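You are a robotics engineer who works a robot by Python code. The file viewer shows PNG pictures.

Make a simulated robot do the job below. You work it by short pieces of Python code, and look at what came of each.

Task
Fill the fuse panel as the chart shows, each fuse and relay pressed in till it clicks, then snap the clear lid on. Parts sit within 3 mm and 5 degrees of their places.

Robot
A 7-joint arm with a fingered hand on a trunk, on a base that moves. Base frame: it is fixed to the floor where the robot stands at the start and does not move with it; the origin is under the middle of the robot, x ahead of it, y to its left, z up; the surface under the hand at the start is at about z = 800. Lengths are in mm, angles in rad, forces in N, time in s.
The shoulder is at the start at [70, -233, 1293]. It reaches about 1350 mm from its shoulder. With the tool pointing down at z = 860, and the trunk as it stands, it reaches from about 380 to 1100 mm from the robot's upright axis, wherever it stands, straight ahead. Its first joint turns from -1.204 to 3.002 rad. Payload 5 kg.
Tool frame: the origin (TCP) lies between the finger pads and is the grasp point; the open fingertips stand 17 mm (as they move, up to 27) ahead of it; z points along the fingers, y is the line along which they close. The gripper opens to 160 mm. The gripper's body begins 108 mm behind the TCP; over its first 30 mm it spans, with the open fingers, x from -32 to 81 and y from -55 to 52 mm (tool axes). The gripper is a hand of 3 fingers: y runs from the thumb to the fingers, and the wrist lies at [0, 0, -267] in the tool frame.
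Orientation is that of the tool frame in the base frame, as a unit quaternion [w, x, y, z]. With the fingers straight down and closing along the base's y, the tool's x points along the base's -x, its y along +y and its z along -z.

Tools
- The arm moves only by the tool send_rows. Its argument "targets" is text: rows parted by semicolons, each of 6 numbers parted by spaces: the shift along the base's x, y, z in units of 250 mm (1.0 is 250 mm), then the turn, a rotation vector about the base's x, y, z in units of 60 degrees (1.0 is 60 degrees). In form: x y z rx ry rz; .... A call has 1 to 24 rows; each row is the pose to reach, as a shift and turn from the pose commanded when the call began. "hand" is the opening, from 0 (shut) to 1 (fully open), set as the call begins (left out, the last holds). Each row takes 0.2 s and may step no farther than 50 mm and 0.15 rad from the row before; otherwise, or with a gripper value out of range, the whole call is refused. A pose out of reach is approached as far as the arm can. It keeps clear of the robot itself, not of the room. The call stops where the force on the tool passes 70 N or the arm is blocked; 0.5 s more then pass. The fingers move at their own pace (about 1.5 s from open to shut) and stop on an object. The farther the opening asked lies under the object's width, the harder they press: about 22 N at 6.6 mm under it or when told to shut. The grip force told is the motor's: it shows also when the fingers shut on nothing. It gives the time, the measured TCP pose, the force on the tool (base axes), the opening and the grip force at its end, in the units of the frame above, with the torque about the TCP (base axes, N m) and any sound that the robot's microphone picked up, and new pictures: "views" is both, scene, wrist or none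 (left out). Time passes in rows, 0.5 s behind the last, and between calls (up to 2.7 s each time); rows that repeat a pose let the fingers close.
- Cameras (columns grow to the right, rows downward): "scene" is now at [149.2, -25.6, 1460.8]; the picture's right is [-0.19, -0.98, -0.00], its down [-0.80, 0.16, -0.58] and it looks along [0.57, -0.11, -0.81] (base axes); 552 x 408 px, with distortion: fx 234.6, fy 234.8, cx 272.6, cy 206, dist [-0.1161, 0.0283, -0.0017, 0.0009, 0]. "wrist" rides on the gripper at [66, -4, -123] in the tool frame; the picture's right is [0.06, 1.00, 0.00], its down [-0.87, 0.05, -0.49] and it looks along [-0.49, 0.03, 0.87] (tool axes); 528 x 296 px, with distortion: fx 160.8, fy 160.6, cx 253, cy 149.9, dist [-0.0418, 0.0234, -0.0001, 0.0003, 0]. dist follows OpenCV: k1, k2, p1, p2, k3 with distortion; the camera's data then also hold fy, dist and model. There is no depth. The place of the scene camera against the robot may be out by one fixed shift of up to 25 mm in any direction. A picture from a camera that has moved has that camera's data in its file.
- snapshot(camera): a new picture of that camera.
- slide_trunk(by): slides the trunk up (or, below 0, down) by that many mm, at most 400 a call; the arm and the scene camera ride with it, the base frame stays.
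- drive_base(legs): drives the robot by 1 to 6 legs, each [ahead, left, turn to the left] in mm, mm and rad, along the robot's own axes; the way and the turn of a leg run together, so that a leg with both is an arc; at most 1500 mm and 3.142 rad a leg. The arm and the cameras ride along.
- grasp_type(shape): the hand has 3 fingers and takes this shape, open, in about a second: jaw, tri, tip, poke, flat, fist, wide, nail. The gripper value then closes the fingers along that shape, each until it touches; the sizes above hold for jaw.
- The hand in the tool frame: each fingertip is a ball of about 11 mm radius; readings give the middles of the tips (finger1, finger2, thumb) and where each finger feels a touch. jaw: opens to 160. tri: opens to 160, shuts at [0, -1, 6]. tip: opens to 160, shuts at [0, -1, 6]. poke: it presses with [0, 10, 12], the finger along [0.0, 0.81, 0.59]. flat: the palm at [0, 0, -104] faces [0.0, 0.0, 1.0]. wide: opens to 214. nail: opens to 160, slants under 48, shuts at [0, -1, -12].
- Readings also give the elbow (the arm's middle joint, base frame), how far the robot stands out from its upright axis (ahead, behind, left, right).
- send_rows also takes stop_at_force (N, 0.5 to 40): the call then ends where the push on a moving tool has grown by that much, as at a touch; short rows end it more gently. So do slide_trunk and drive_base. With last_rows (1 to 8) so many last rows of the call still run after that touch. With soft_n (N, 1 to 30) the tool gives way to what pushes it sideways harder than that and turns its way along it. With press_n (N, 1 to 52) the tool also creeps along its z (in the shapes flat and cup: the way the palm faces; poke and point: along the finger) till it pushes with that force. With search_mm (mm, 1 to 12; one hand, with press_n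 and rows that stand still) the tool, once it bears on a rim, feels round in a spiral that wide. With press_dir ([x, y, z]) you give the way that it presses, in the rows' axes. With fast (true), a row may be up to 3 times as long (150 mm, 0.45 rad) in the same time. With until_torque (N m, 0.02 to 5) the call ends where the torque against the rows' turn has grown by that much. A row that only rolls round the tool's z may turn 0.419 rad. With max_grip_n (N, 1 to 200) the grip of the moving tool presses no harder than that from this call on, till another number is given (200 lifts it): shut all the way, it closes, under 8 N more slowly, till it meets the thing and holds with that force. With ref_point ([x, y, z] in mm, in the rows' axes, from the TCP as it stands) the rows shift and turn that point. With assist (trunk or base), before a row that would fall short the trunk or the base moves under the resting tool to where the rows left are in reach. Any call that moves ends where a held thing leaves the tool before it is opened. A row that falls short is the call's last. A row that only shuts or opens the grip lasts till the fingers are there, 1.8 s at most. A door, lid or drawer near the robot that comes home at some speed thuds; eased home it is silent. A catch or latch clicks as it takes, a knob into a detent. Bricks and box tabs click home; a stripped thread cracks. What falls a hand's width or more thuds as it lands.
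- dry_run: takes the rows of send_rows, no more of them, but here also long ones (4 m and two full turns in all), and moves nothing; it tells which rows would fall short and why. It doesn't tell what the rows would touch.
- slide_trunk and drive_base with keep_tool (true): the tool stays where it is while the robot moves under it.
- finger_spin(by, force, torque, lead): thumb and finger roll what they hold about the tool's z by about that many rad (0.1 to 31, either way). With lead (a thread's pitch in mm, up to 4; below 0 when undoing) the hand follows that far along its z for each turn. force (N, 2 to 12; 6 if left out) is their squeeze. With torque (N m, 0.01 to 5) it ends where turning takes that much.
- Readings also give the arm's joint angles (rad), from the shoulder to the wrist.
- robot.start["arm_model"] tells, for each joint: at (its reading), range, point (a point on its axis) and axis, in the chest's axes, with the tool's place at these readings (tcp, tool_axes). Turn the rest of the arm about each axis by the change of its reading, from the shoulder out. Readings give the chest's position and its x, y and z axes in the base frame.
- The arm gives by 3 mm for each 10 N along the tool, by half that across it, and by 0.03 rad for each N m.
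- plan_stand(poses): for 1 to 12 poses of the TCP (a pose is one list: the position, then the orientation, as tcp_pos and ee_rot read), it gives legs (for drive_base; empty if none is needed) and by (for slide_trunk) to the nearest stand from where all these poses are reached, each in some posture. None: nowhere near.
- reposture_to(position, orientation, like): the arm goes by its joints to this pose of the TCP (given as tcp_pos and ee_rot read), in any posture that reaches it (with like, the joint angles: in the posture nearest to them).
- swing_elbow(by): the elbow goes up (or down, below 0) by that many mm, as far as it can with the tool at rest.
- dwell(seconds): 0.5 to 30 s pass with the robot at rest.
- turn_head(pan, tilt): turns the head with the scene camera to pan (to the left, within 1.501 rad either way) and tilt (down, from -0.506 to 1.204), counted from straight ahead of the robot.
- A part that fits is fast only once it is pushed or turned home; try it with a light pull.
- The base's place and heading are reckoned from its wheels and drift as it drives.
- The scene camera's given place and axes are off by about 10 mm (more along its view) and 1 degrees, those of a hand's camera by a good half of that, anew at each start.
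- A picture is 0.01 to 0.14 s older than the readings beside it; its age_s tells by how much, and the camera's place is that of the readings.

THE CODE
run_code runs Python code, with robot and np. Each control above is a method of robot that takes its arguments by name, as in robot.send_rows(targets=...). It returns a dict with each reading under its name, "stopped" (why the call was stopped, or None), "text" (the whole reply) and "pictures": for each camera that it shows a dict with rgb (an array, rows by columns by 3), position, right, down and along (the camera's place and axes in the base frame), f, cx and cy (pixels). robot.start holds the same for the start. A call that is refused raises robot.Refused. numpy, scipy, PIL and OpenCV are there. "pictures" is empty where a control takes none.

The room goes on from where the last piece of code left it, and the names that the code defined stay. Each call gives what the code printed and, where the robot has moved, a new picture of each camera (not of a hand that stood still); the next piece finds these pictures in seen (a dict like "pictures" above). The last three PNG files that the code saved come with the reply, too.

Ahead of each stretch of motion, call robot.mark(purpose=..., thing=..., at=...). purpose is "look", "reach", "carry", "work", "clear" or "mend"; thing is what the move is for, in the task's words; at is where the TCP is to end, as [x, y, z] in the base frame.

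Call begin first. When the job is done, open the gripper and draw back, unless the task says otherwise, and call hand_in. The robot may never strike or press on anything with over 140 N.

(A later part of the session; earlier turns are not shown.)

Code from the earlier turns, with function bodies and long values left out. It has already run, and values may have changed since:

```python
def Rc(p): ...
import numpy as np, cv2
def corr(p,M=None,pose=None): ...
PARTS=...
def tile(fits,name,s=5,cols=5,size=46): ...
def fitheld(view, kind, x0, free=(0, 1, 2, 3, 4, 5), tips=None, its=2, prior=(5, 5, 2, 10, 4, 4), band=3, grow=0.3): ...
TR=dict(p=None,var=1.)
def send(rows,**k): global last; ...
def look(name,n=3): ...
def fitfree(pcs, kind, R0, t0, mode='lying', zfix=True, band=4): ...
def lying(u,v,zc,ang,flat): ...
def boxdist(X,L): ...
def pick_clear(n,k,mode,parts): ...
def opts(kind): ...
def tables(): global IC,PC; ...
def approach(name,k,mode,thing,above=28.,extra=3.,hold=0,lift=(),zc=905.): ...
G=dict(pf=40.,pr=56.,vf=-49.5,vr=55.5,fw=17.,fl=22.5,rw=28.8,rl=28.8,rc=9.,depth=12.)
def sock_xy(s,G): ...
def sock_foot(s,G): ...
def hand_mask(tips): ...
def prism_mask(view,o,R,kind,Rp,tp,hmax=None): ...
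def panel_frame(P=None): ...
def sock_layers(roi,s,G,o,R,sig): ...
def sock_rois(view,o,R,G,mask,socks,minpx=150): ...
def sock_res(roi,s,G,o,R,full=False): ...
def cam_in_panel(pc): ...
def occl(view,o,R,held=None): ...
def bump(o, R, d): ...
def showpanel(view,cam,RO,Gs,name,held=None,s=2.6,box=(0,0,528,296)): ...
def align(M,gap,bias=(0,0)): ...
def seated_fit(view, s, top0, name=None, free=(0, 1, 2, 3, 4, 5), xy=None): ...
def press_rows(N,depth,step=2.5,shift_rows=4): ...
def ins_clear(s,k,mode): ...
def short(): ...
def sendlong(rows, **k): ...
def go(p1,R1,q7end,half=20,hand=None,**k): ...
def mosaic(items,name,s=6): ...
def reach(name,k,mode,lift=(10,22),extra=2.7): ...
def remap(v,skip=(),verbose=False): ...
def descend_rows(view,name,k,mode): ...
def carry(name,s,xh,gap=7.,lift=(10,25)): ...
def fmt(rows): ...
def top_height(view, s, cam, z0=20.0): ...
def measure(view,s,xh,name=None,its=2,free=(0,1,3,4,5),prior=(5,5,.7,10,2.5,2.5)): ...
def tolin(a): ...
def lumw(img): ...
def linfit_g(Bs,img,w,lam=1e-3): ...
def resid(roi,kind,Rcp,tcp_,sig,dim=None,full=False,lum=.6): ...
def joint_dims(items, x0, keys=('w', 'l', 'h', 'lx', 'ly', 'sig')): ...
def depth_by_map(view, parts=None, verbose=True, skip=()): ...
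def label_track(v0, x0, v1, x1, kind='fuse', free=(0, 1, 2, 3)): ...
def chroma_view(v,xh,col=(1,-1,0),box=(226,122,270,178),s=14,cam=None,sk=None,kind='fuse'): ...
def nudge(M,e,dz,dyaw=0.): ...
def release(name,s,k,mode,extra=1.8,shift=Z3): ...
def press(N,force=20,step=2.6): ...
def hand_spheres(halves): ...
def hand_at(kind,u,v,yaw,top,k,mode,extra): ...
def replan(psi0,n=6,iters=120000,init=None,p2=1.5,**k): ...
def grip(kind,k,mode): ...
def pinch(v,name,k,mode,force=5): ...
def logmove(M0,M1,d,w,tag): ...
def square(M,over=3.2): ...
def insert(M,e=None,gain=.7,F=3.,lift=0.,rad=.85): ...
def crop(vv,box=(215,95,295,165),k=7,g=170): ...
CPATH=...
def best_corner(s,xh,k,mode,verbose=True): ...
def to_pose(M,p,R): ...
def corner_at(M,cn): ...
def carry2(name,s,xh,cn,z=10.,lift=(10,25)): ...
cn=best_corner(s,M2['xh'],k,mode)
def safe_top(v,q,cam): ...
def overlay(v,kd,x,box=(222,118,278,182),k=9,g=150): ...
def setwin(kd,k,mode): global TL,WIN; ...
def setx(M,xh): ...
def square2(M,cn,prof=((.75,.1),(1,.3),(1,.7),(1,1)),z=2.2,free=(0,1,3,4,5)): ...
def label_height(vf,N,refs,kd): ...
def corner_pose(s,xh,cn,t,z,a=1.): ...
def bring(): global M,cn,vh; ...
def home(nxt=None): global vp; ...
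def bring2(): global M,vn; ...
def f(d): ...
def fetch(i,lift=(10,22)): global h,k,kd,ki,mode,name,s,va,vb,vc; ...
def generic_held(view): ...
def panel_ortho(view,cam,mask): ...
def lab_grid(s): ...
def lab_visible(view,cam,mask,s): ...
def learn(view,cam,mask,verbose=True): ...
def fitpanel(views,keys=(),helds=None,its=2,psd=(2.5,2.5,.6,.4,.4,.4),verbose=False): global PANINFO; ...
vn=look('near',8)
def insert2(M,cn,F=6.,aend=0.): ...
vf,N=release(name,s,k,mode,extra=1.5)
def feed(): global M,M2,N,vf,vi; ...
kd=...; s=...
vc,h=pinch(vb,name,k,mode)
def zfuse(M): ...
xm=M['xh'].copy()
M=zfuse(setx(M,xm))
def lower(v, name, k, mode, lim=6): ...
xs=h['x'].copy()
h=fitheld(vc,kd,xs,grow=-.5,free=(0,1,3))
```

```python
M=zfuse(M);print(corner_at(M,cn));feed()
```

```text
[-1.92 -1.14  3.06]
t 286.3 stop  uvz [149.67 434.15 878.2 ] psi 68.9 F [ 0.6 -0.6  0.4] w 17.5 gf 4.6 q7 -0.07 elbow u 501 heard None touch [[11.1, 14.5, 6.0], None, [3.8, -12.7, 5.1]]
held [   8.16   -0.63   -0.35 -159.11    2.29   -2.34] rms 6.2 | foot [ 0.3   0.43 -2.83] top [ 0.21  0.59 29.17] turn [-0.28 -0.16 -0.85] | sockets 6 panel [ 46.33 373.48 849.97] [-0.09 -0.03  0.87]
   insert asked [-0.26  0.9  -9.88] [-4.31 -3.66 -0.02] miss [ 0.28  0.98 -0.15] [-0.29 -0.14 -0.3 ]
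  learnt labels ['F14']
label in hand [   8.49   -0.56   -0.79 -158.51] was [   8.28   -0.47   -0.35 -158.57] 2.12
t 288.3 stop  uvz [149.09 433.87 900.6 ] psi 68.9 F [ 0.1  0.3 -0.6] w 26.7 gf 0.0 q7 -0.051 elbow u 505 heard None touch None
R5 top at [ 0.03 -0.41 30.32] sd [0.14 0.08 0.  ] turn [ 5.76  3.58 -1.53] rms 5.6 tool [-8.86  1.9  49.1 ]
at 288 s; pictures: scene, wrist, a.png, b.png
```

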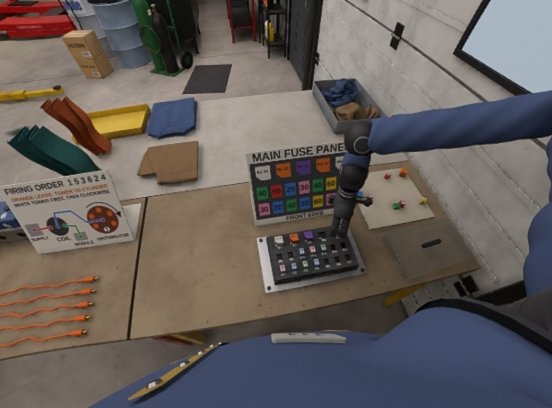

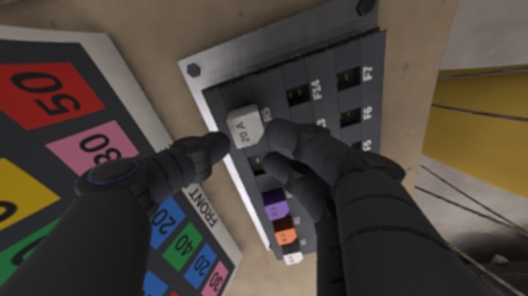

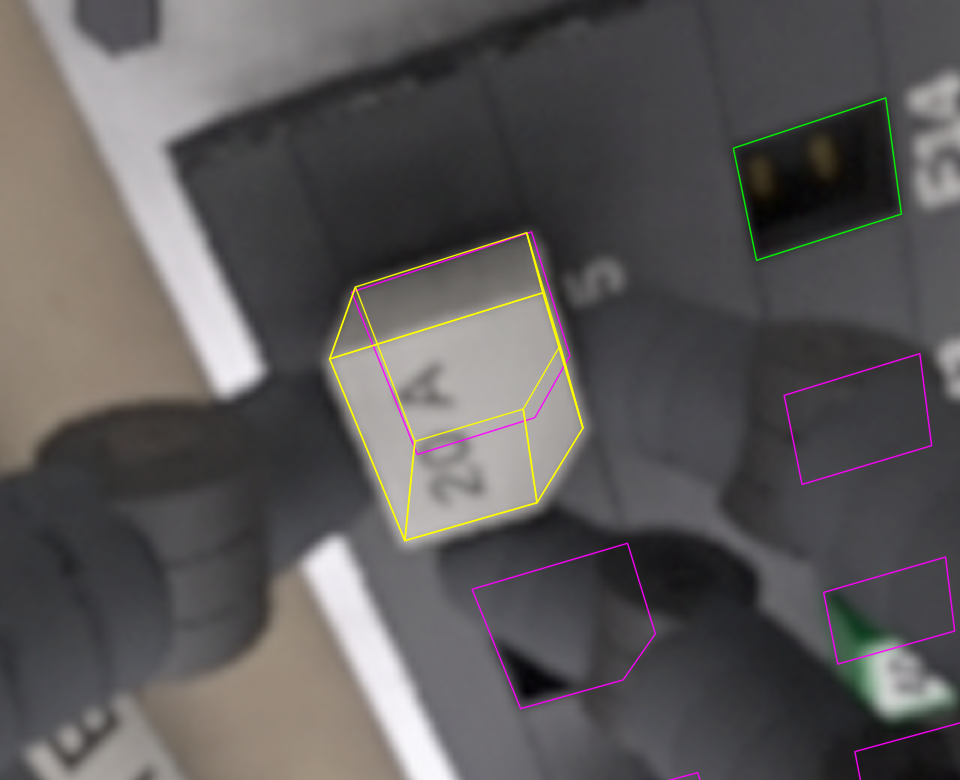

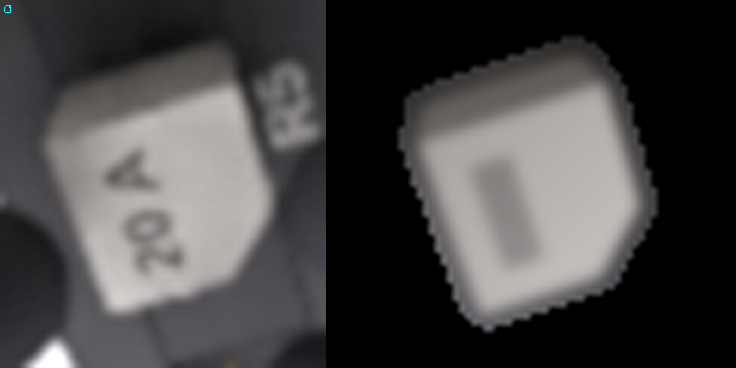

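```python
home(5)
```

```text
t 291.4 stop stopped in row 12: the force on the tool changed b uvz [156.15 427.97 891.  ] psi 69.0 F [-0.2  0.7  1. ] w 0.2 gf 5.2 q7 -0.072 elbow u 511 heard snap touch [None, None, [-3.8, -4.1, 9.8]]
  tool over panel 40.1 heard snap tips [[14.8, 6.5, 5.2], [-15.8, 4.9, 5.7], [0.8, -8.5, 4.3]]
('O2', 1, 'R4', 1, 'P1', 129, -19, 9, 9)
transit rows 19 turn 60 chart clearance 35 bulge 0
t 295.9 stop  uvz [588.34 693.14 869.96] psi 128.7 F [ 0.1 -0.6  0.3] w 28.8 gf 0.0 q7 -2.122 elbow u 516 heard None touch None
map shift [-1.25 -1.09] {'p1': [0.0, 0.0, -0.4]}
O2 seen at [595.7  699.92 146.76] rms 4.8 move [ -0.4   -0.2  -26.76] turn [ 0.04  0.25 -1.23]
t 297.7 stop  uvz [587.96 693.25 841.8 ] psi 127.0 F [ 0.8  0.3 -0.3] w 28.8 gf 0.1 q7 -2.094 elbow u 506 heard None touch None
before the pinch off by [-0.49 -0.57 -1.9   0.44] rms 4.2
t 299.0 stop  uvz [588.21 693.4  841.42] psi 127.0 F [0.5 0.3 0.4] w 16.0 gf 5.0 q7 -2.093 elbow u 508 heard None touch [[11.5, 13.1, 6.9], None, [4.1, -13.3, 5.3]]
held [  9.83  -1.83  -1.1  -70.23  -1.48  -1.6 ] rms 4.7 tips [[14.8, 22.7, 7.5], [-14.9, 9.0, 6.2], [0.3, -23.7, 4.4]]
at 299 s; pictures: scene, wrist, b.png
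```

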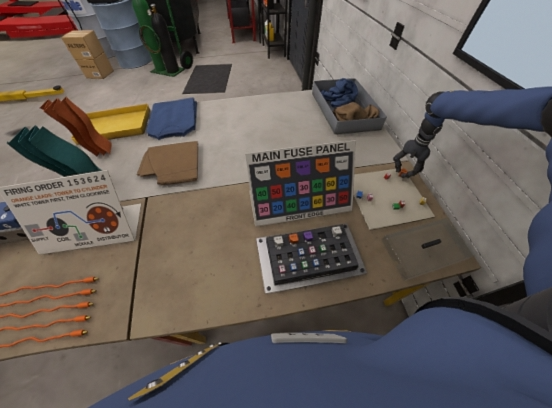

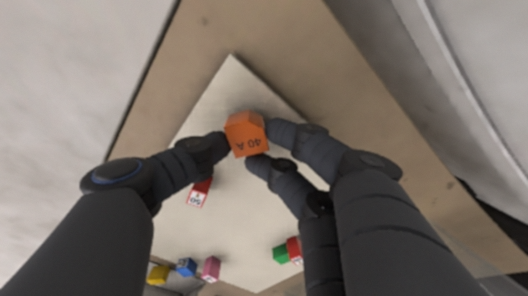

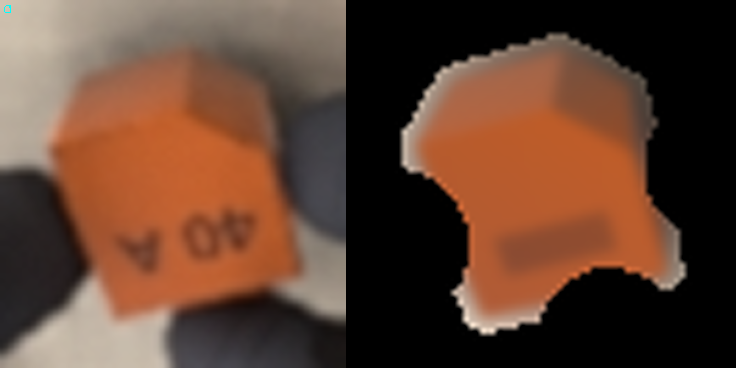

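```python
bring2()
```

```text
corner clearances {(1, 1): 1.5, (1, -1): 1.5, (-1, 1): 0.3} -> (1, -1)
transit rows 24 turn -146 chart clearance 38 bulge 0
t 305.0 stop  uvz [102.8  438.92 893.97] psi -18.4 F [0.4 0.8 0. ] w 14.9 gf 5.0 q7 1.424 elbow u 518 heard None touch [[11.6, 13.9, 5.4], None, [4.3, -13.0, 4.7]]
held [ 10.08  -0.51  -1.1  -68.46   2.07  -2.1 ] rms 3.9 | foot [-3.47  1.16 12.4 ] top [-2.02 -0.28 44.33] turn [2.64 2.55 2.25] | sockets 14 panel [ 46.97 372.56 850.52] [0.41 0.22 0.88]
corner [-3.05 -1.81  9.47]
{'F12': 17.3, 'F11': 17.5, 'R1': 21.7, 'R3': 23.6, 'F1': None, 'F2': None, 'F3': None, 'F10': 17.2, 'R2': 21.0, 'F4': None, 'R5': None}
t 306.3 stop  uvz [106.7  437.67 887.27] psi -20.3 F [ 0.1  0.3 -0.3] w 14.9 gf 4.6 q7 1.408 elbow u 531 heard None touch [[11.9, 13.6, 6.0], None, [3.8, -13.2, 4.8]]
held [  9.98  -0.71  -1.1  -68.12   1.55  -1.91] rms 3.8 | foot [0.02 1.44 5.44] top [ 2.53 -1.02 37.25] turn [4.43 4.48 0.41] | sockets 13 panel [ 46.   372.17 851.04] [0.25 0.43 0.88]
   square asked [ 3.9  -1.14 -6.46] [ 1.48  1.73 -2.25] miss [ 0.76  0.3  -0.38] [ 0.21 -0.27  0.05]
  corner at [-0.1  -1.75  1.64] want [-1.  -1.2]
at 306 s; pictures: scene, wrist, b.png, a.png
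```

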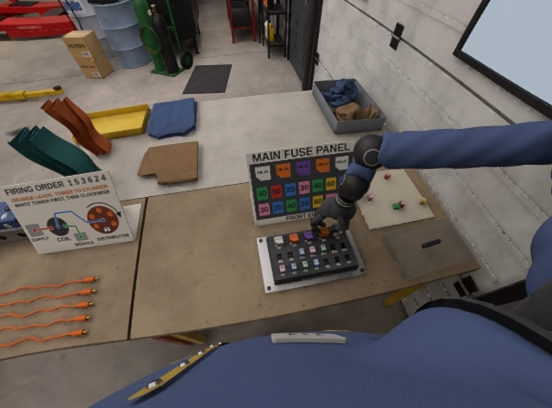

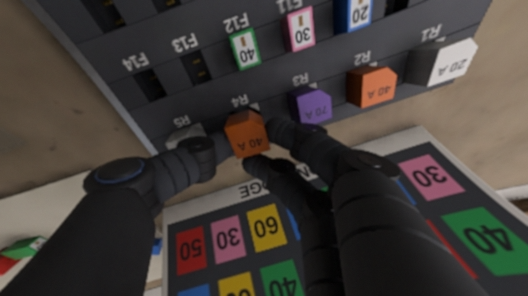

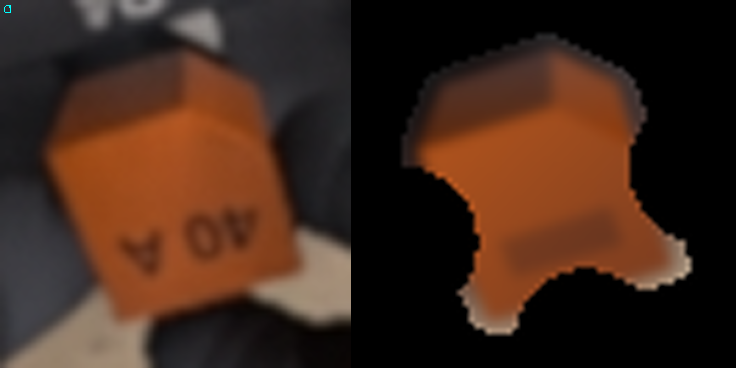

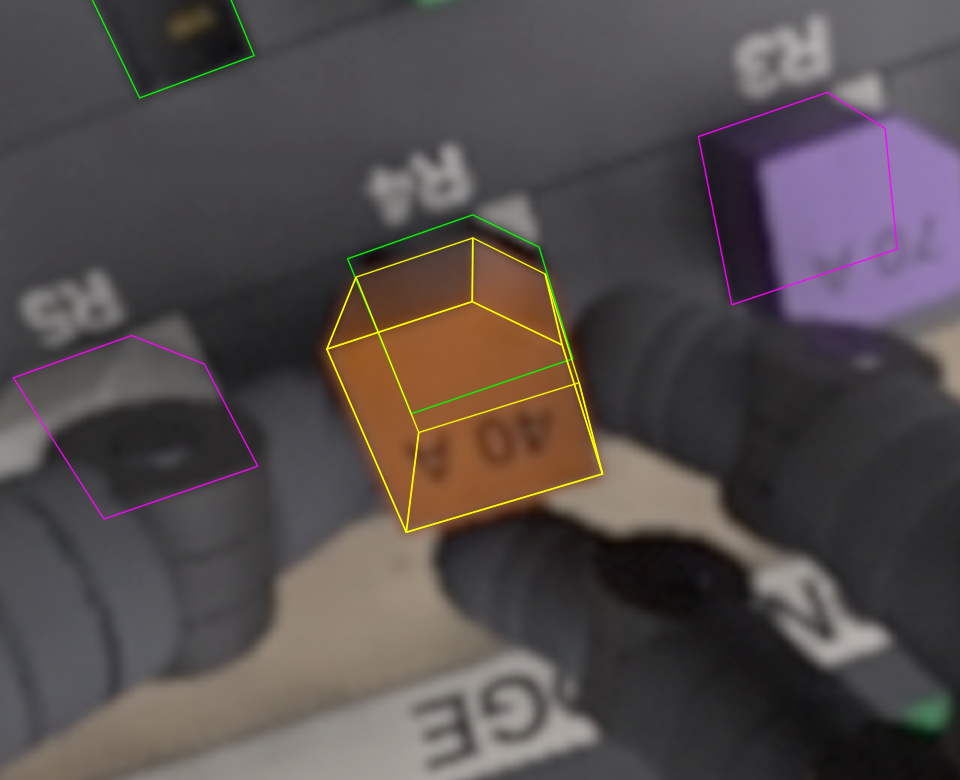

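```python
M=zfuse(M);print(corner_at(M,cn));feed()
```

```text
[-0.1  -1.75  2.01]
t 308.6 stop  uvz [104.62 438.82 878.58] psi -21.0 F [-0.  -0.2  0. ] w 14.8 gf 4.7 q7 1.504 elbow u 506 heard None touch [[11.5, 14.0, 7.0], None, [4.2, -12.1, 5.6]]
held [  9.79  -0.7   -1.1  -68.1    1.55  -1.91] rms 4.1 | foot [ 0.53  0.35 -1.75] top [ 0.56  0.26 30.25] turn [ 0.18  0.04 -0.04] | sockets 12 panel [ 46.   372.09 850.35] [0.05 0.4  0.94]
   insert asked [-1.82  0.91 -8.83] [-4.43 -4.48 -0.41] miss [-0.04  0.08  0.98] [ 0.17  0.04 -0.07]
label in hand [  8.39  -0.58   1.49 -67.52] was [  9.98  -0.71  -1.1  -68.12] 2.02
t 310.7 stop  uvz [104.32 438.86 900.71] psi -21.1 F [-0.9 -0.   0.1] w 27.1 gf 0.1 q7 1.532 elbow u 504 heard None touch None
R4 top at [ 0.33 -0.14 30.29] sd [0.1  0.07 0.  ] turn [-0.85 -0.48 -1.17] rms 4.2 tool [ 2.76  9.73 49.63]
at 311 s; pictures: scene, wrist, a.png, b.png
```

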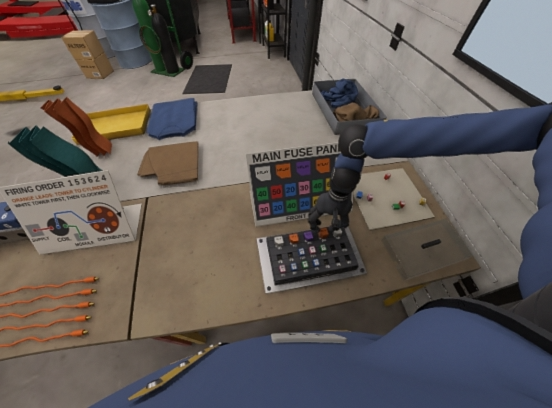

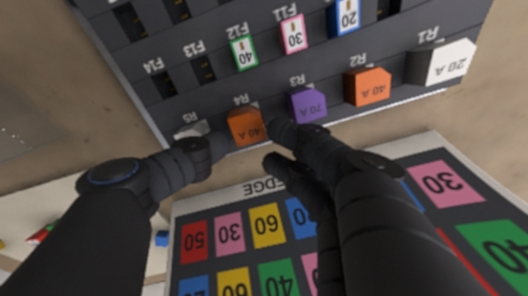

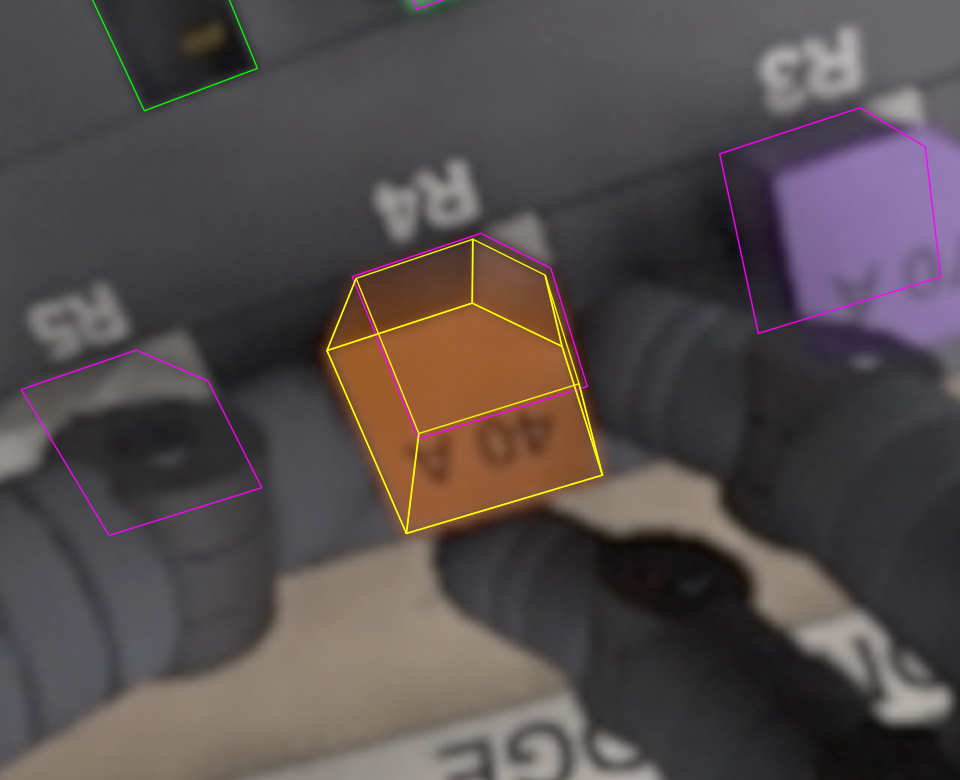

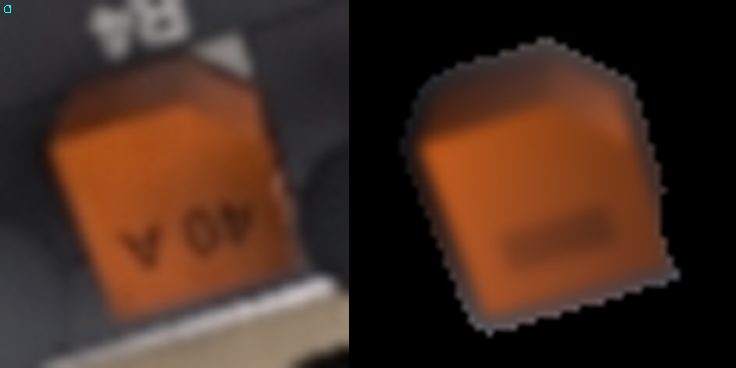

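```python
learn(vf,fitpanel([vf['est']])[0][0],PANINFO['mask'])
home(6)
```

```text
t 313.8 stop stopped in row 12: the force on the tool changed b uvz [ 96.54 434.51 891.1 ] psi -21.1 F [1.1 0.4 4.2] w 0.0 gf 4.9 q7 1.552 elbow u 496 heard snap touch [None, None, [-2.7, -3.5, 12.3]]
  tool over panel 39.1 heard snap tips [[14.9, 6.0, 6.2], [-15.1, 7.2, 5.9], [0.2, -5.9, 3.7]]
('r2', 0, 'F9', 0, 'P2', 38, -68, 9, 9)
transit rows 18 turn 59 chart clearance 47 bulge 0.5
t 319.1 stop  uvz [510.71 686.78 863.87] psi 37.8 F [ 0.1 -0.2 -0.7] w 22.8 gf 0.1 q7 -0.452 elbow u 520 heard None touch None
r2 seen at [511.62 694.36 106.43] rms 3.7 move [  5.28   2.75 -24.5 ] turn [-0.14 -0.06  1.01]
t 320.8 stop  uvz [516.06 688.49 838.32] psi 38.9 F [-0.5  0.2 -0.3] w 22.8 gf 0.1 q7 -0.492 elbow u 515 heard None touch None
before the pinch off by [ 0.24  1.04 -0.25 -0.16] rms 4.8
t 322.1 stop  uvz [515.54 688.33 838.97] psi 39.1 F [-0.4 -0.4 -0.1] w 11.1 gf 5.2 q7 -0.49 elbow u 515 heard None touch [None, [-10.7, 11.5, 6.2], [-4.2, -10.5, 5.3]]
held [ -6.67  -0.44   0.55 -24.05   2.4   -0.99] rms 5.5 tips [[15.1, 7.8, 6.0], [-15.3, 21.1, 5.3], [0.1, -19.6, 5.3]]
at 322 s; pictures: scene, wrist, b.png
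```

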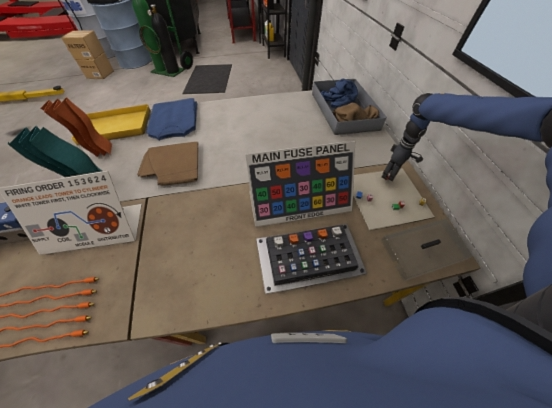

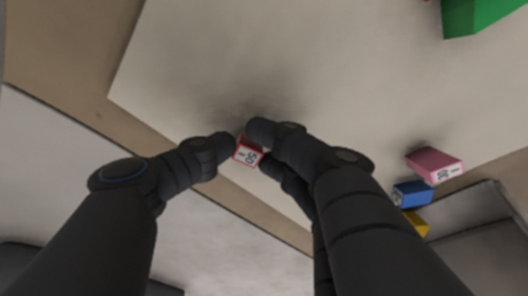

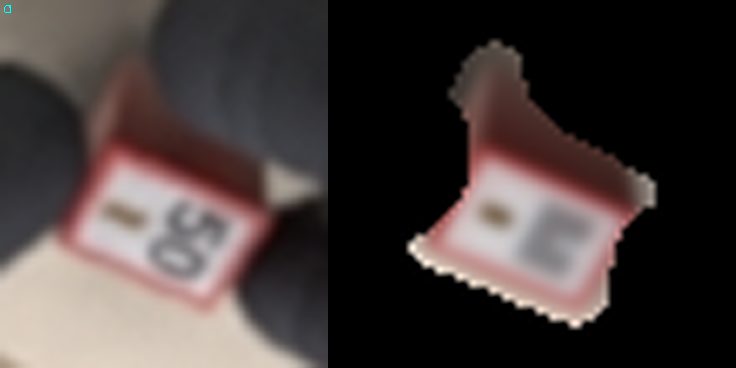

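```python
h['x'][5]+=1.
bring2()
```

```text
corner clearances {(1, 1): 4.1, (1, -1): 1.5, (-1, 1): 3.3, (-1, -1): 2.0} -> (-1, 1)
transit rows 22 turn -104 chart clearance 55 bulge 0.5
t 327.4 stop  uvz [-42.61 371.86 890.52] psi -65.2 F [ 0.4 -0.5  0.3] w 9.8 gf 5.1 q7 2.852 elbow u 292 heard None touch [None, [-12.0, 10.8, 6.7], [-3.5, -9.8, 4.6]]
held [ -6.77   0.6    0.55 -26.28   4.18  -1.4 ] rms 5.3 | foot [ 1.43  0.69 12.66] top [-2.62  3.74 39.69] turn [-6.23 -8.6  -2.06] | sockets 6 panel [ 46.74 372.99 850.33] [-0.01 -0.03  0.87]
corner [-2.26  0.62  8.52]
{'F12': 16.7, 'F11': 16.7, 'R1': None, 'R3': 21.4, 'F1': 17.9, 'F2': 17.5, 'F3': None, 'F10': 16.8, 'R2': None, 'F4': None, 'R5': 20.9, 'R4': 21.8}
t 328.6 stop  uvz [-42.05 369.62 883.67] psi -63.4 F [-0.9  0.   0.4] w 9.8 gf 5.1 q7 2.824 elbow u 301 heard None touch [None, [-11.9, 10.9, 5.8], [-3.6, -8.5, 4.6]]
held [ -6.76   0.56   0.55 -26.15   4.18  -1.4 ] rms 5.0 | foot [ 1.15 -0.31  5.17] top [-2.44  1.65 32.37] turn [-4.07 -7.54 -0.46] | sockets 5 panel [ 45.96 372.6  851.31] [-0.3   0.03  0.84]
   square asked [ 0.5  -2.59 -6.58] [1.6  1.19 2.12] miss [-0.23  0.37 -0.76] [ 0.48 -0.09 -0.55]
  corner at [-1.6  -0.45  1.54] want [-1.7 -1. ]
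at 329 s; pictures: scene, wrist, b.png, a.png
```

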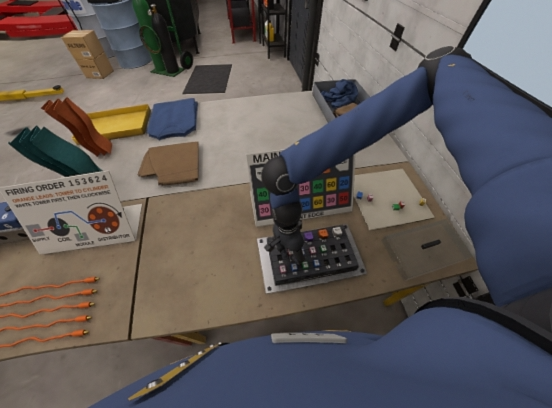

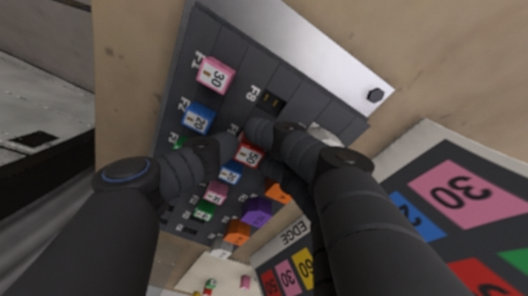

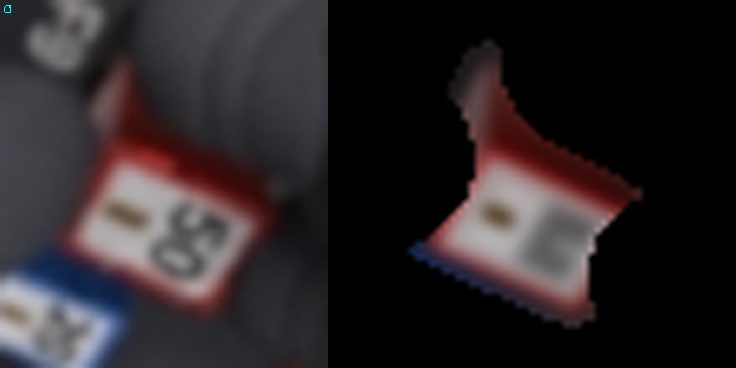

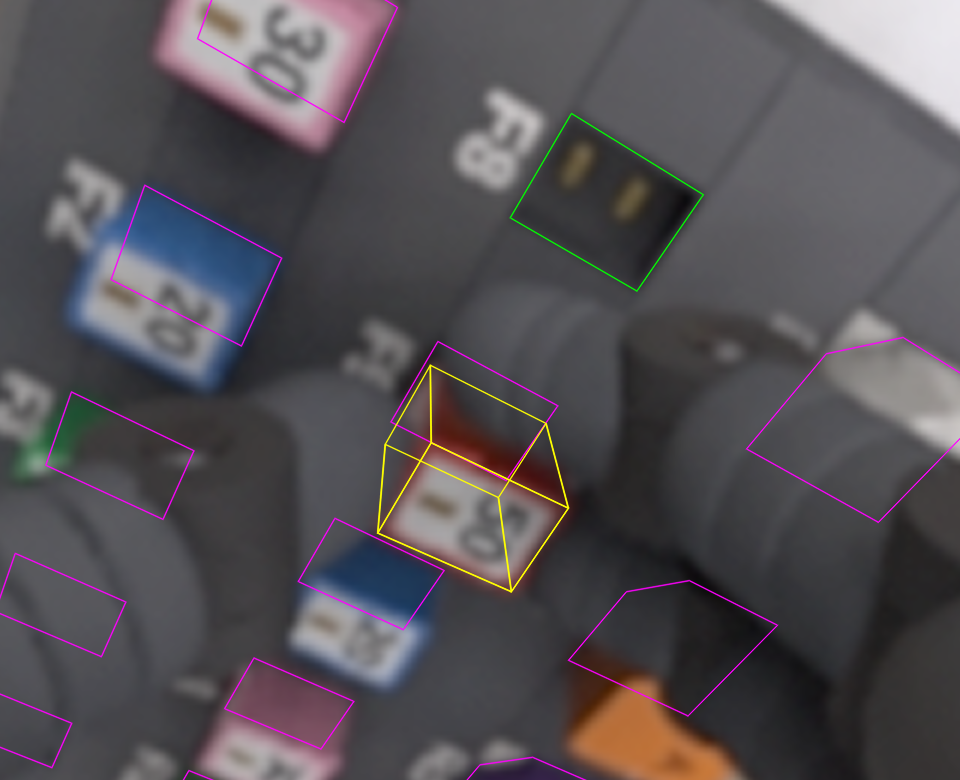

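```python
M=zfuse(M);print(corner_at(M,cn))
print(robot.dry_run(targets=fmt([to_pose(M,*corner_pose(s,M['xh'],cn,*c)) for c in CPATH]))['text'].split('\n')[0])
feed()
```

```text
[-1.6  -0.45  2.05]
every row is in reach
t 330.8 stop  uvz [-39.77 368.56 876.75] psi -62.7 F [ 0.1 -0.4  0.9] w 9.7 gf 5.3 q7 2.67 elbow u 359 heard None touch [None, [-12.2, 11.5, 5.0], [-4.6, -9.7, 6.0]]
held [ -7.47  -0.07   0.55 -24.42   4.18  -1.4 ] rms 4.8 | foot [ 1.14  0.81 -2.13] top [ 1.01  0.89 25.37] turn [-0.17 -0.26  2.18] | sockets 7 panel [ 45.85 371.77 850.53] [-0.32  0.14  0.73]
   insert asked [ 2.53 -1.17 -7.35] [4.07 7.54 0.46] miss [0.12 0.55 0.41] [-0.2  -0.24  0.45]
label in hand [ -7.4   -0.09   0.57 -24.4 ] was [ -6.76   0.56   0.55 -26.15] 4.12
t 332.9 stop  uvz [-40.24 367.81 896.66] psi -62.7 F [ 0.3 -0.3 -0.8] w 19.9 gf 0.0 q7 2.704 elbow u 363 heard None touch None
F9 top at [ 0.73  0.61 25.49] sd [0.09 0.09 0.  ] turn [-0.39  2.14  2.69] rms 3.4 tool [-5.71 -2.82 45.09]
at 333 s; pictures: scene, wrist, a.png, b.png
```

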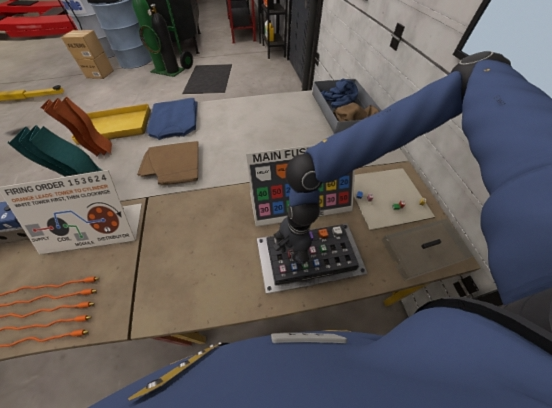

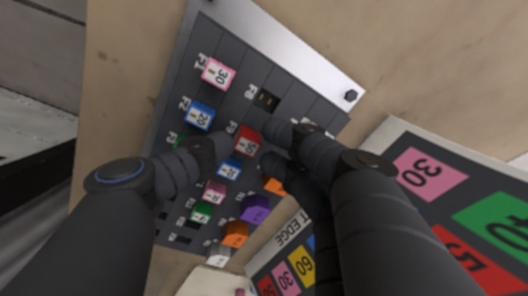

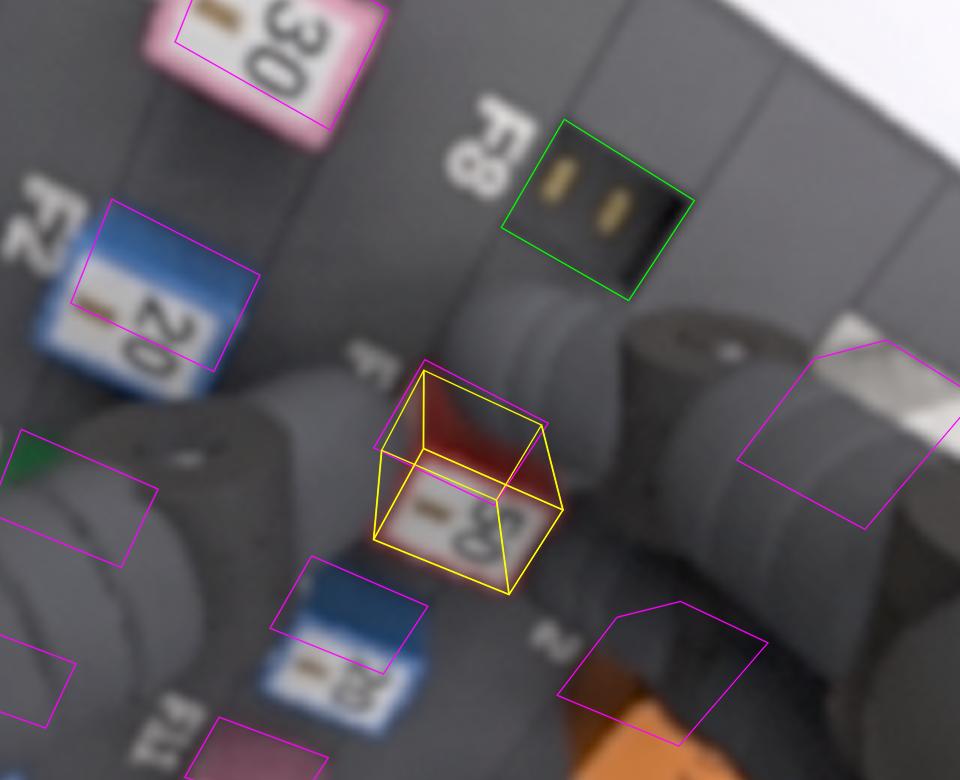

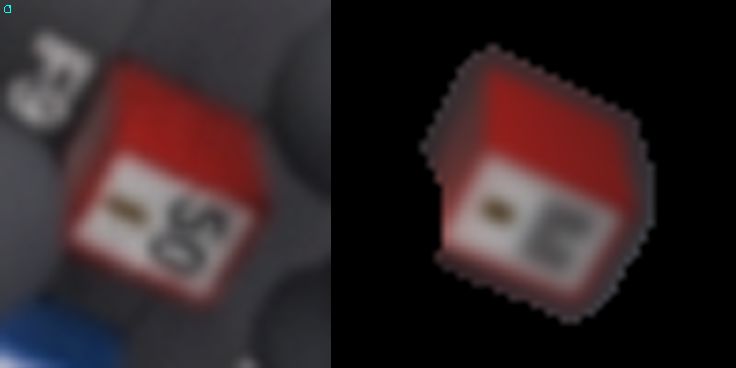

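```python
home(7)
```

```text
t 336.1 stop stopped in row 12: the force on the tool changed b uvz [-37.24 377.91 884.  ] psi -62.7 F [-0.1  0.1  3.7] w 0.0 gf 4.5 q7 2.669 elbow u 363 heard snap touch [None, None, [-3.8, -2.7, 11.7]]
  tool over panel 33.9 heard snap tips [[14.9, 8.0, 6.1], [-15.1, 8.0, 5.8], [-0.4, -4.8, 2.7]]
('y2', 2, 'F5', 2, 'P2', -103, 112, 9, 9)
transit rows 22 turn -40 chart clearance 83 bulge 0
t 340.9 stop  uvz [597.12 528.51 865.17] psi -103.5 F [-0.2 -0.8 -0.4] w 20.9 gf 0.1 q7 1.977 elbow u 595 heard None touch None
y2 seen at [608.37 525.61 146.07] rms 4.6 move [  3.42  -0.28 -25.88] turn [ 0.25 -0.05  1.75]
t 342.9 stop  uvz [600.88 528.06 838.17] psi -101.6 F [0.2 0.6 0.3] w 20.9 gf 0.0 q7 1.941 elbow u 591 heard None touch None
before the pinch off by [-0.45 -1.48 -1.01 -0.32] rms 5.5
t 344.0 stop  uvz [600.92 527.48 837.85] psi -101.5 F [ 0.2  0.6 -0.3] w 11.3 gf 4.5 q7 1.941 elbow u 592 heard None touch [None, [-11.5, 11.0, 6.0], [-5.0, -9.4, 5.4]]
held [  -8.23   -0.51   -0.21 -205.03    3.64   -0.22] rms 5.0 tips [[13.9, 7.9, 6.7], [-15.7, 19.0, 7.3], [-0.3, -20.2, 5.0]]
at 344 s; pictures: scene, wrist, b.png
```

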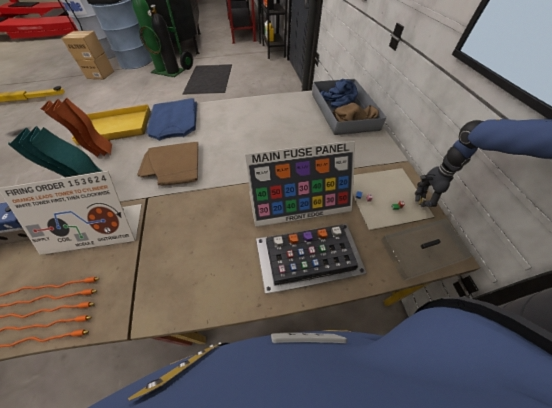

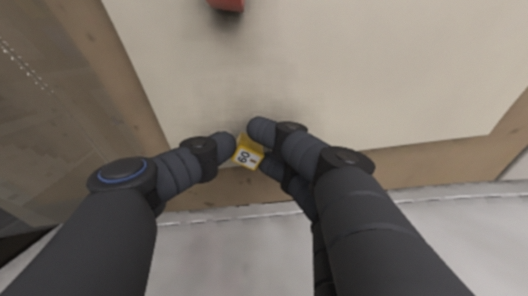

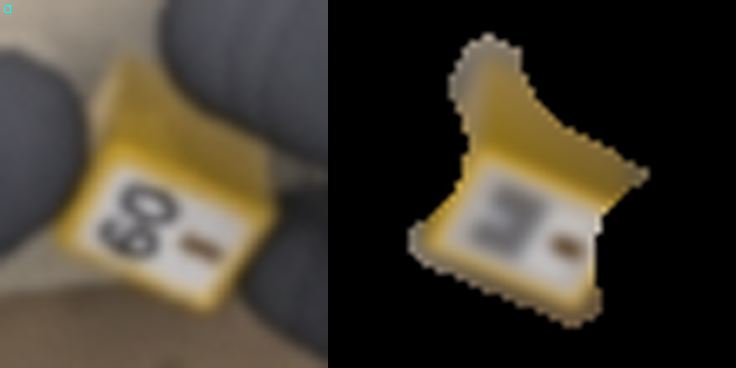

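```python
h['x'][5]+=.5
bring2()
```

```text
corner clearances {(1, 1): 0.8, (1, -1): 3.2, (-1, 1): 0.3, (-1, -1): 3.1} -> (1, -1)
transit rows 33 turn 217 chart clearance 133 bulge 0
transit rows 29 turn 217 chart clearance 133 bulge 0
transit rows 26 turn 217 chart clearance 133 bulge 0
transit rows 23 turn 217 chart clearance 133 bulge 0
t 349.0 stop  uvz [ 95.46 325.49 889.87] psi 116.1 F [-0.2  0.   0.2] w 11.2 gf 5.3 q7 -0.794 elbow u 523 heard None touch [None, [-10.3, 10.3, 5.6], [-4.3, -9.8, 4.6]]
held [  -8.04   -0.48   -0.21 -206.23    2.31   -1.95] rms 6.1 | foot [-2.15 -1.58 13.36] top [ 1.72 -3.21 40.54] turn [ 3.34  8.13 -0.89] | sockets 11 panel [ 46.01 373.85 850.17] [-0.1   0.    0.77]
corner [-2.7   1.54  9.79]
{'F12': 16.5, 'F11': None, 'R1': None, 'R3': 22.9, 'F1': 15.7, 'F2': 16.2, 'F3': 16.5, 'F10': None, 'R2': None, 'F4': 16.5, 'R5': 20.3, 'R4': 21.9, 'F9': None}
t 350.1 stop  uvz [ 96.18 327.96 882.5 ] psi 116.5 F [ 0.2 -0.2  1.1] w 11.2 gf 5.0 q7 -0.806 elbow u 521 heard None touch [None, [-11.4, 10.4, 5.8], [-4.4, -10.1, 5.3]]
held [  -8.09   -0.49   -0.21 -205.99    2.31   -1.95] rms 5.0 | foot [-0.31  1.8   6.18] top [ 3.27 -0.34 33.36] turn [ 4.48  7.49 -0.13] | sockets 12 panel [ 45.19 373.49 850.04] [-0.09  0.13  0.96]
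   square asked [ 0.5   1.95 -7.3 ] [ 1.21 -0.67  0.78] miss [1.08 0.99 0.27] [-0.06  0.01 -0.37]
  corner at [-0.7  -2.    2.48] want [-1.7 -1. ]
at 350 s; pictures: scene, wrist, b.png, a.png
```

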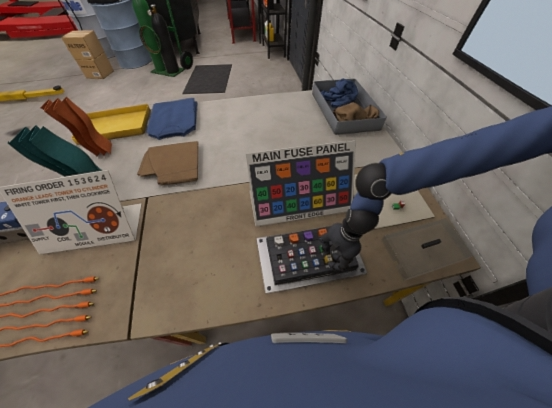

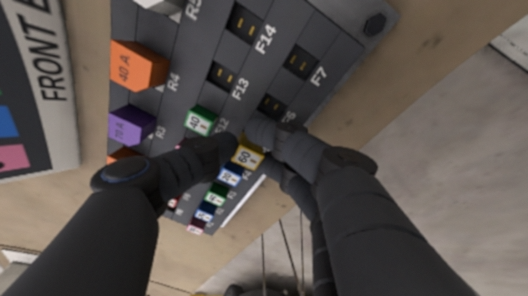

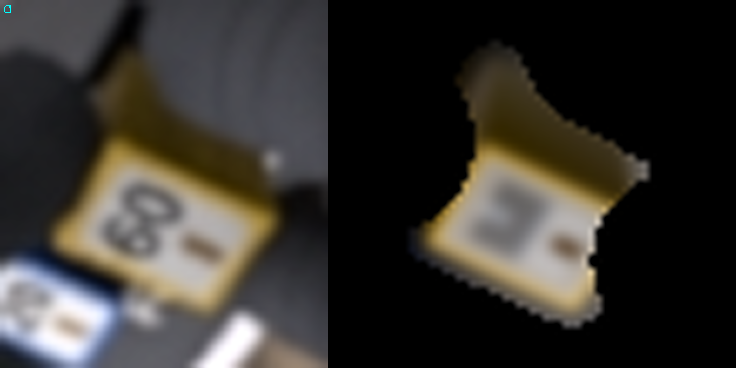

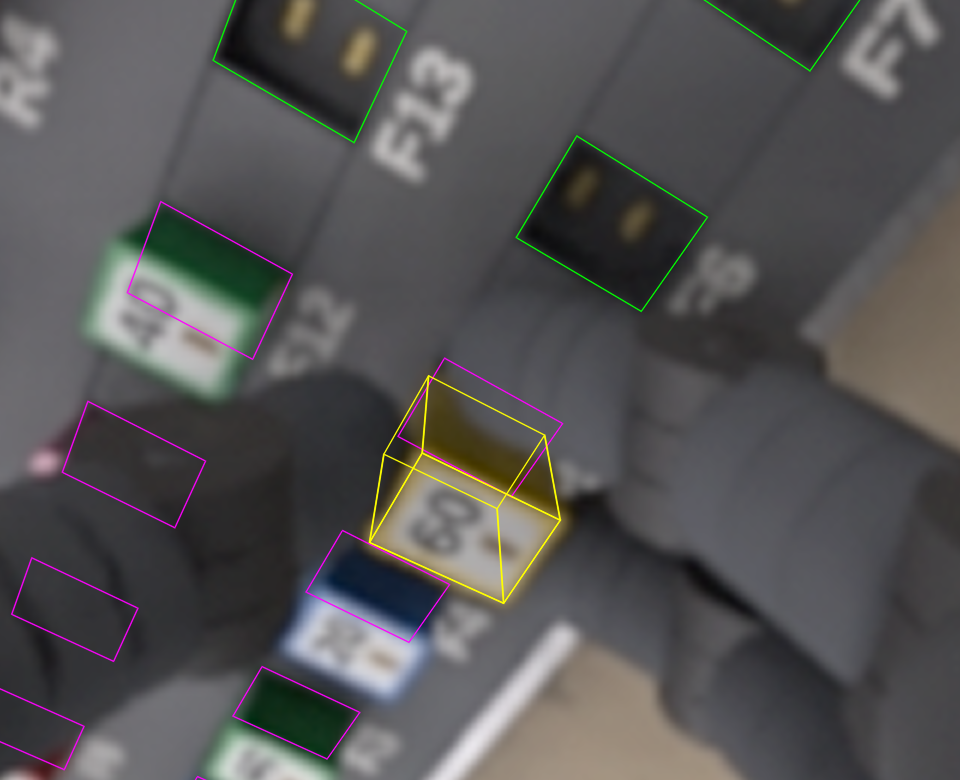

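```python
xm=M['xh'].copy();xm[4:]=[2.7,-1.1];M=zfuse(setx(M,xm));print(corner_at(M,cn));feed()
```

```text
[-0.4  -2.38  2.29]
t 352.4 stop  uvz [ 93.3  327.95 875.2 ] psi 116.9 F [0.9 0.6 0.5] w 10.4 gf 5.3 q7 -0.627 elbow u 466 heard None touch [None, [-12.5, 9.8, 5.2], [-3.2, -10.1, 6.1]]
held [  -9.18   -0.85   -0.21 -204.18    2.7    -1.1 ] rms 5.2 | foot [-1.27 -1.63 -2.02] top [-1.06 -1.72 25.48] turn [0.19 0.43 1.9 ] | sockets 12 panel [ 45.18 374.46 849.91] [-0.03 -0.    0.88]
   insert asked [-3.24 -0.21 -7.61] [-5.2  -6.89  0.18] miss [ 0.08 -1.    0.46] [0.19 0.42 0.1 ]
  learnt labels ['F14']
label in hand [  -8.26   -0.93   -1.65 -203.78] was [  -8.09   -0.49   -0.21 -205.99] 3.84
t 354.8 stop  uvz [ 92.86 329.02 895.91] psi 117.0 F [-0.6 -0.1  0.3] w 20.7 gf 0.1 q7 -0.595 elbow u 466 heard None touch None
F5 top at [-1.96 -0.63 25.45] sd [0.07 0.07 0.  ] turn [1.47 0.82 1.31] rms 4.1 tool [ 6.84  3.66 45.29]
at 355 s; pictures: scene, wrist, a.png, b.png
```

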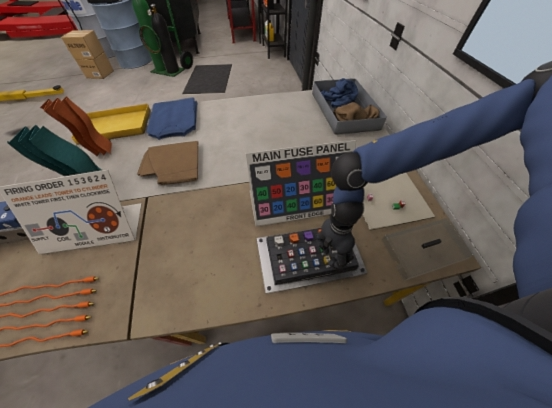

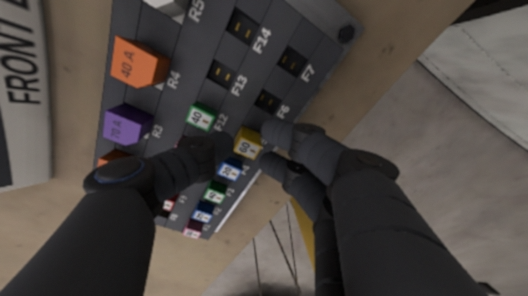

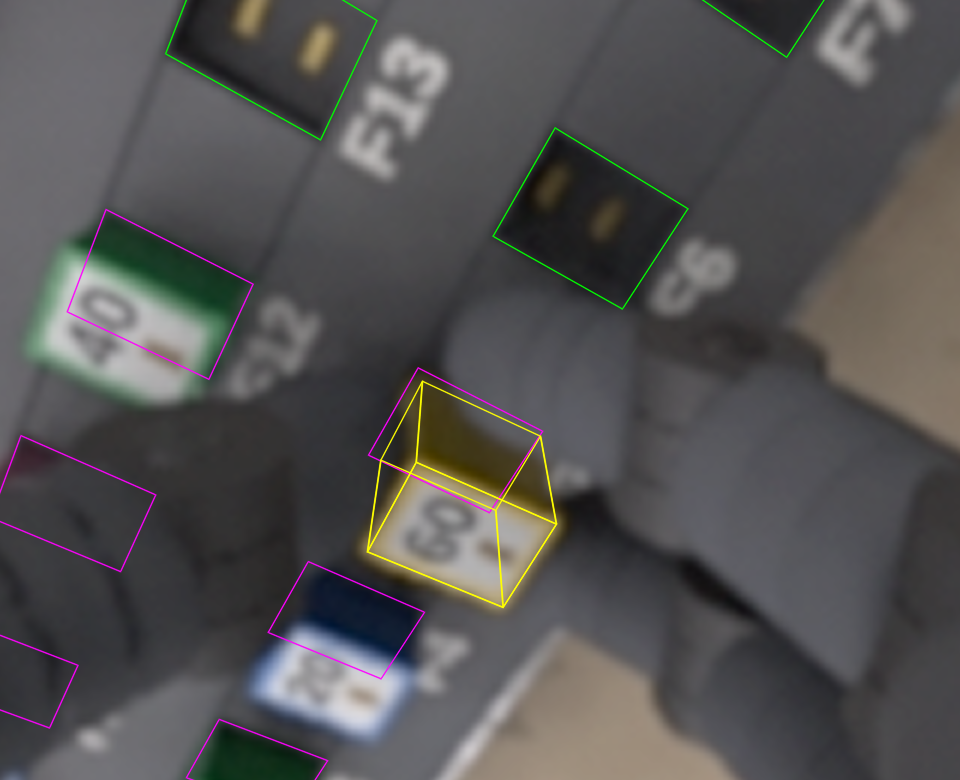

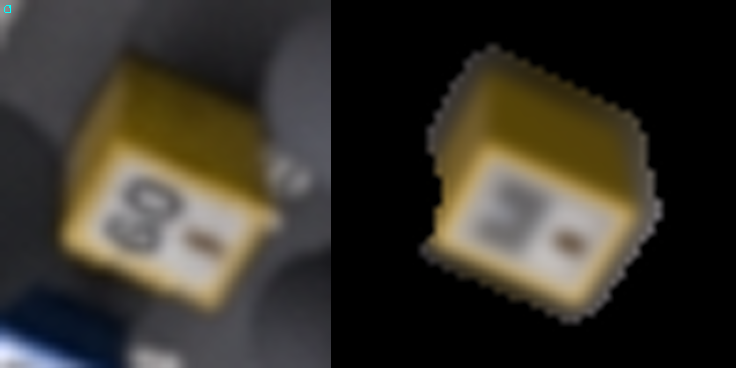

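```python
vf=look('free',8)
cams,_,RO=fitpanel([vf['est']],its=1,verbose=False)
showpanel(vf,cams[0],RO[0],G,'a.png',None,11,(205,100,295,185))
for z0 in (25.5,29.4): Q=seated_fit(vf,s,z0,None,free=(0,1,3,4,5));print('   foot',Q['top']-Q['Rp'][:,2]*z0-np.r_[sock_xy(s,G),0])
```

```text
F5 top at [-1.96 -0.63 25.45] sd [0.07 0.07 0.  ] turn [1.43 0.83 1.34] rms 4.0 tool [ 6.85  3.66 45.29]
   foot [-2.34  0.   -0.04]
F5 top at [-0.16  0.41 29.38] sd [0.07 0.07 0.  ] turn [0.07 1.68 1.66] rms 4.2 tool [ 6.85  3.66 45.29]
   foot [-1.03  0.44 -0.01]
at 355 s; pictures: a.png
```

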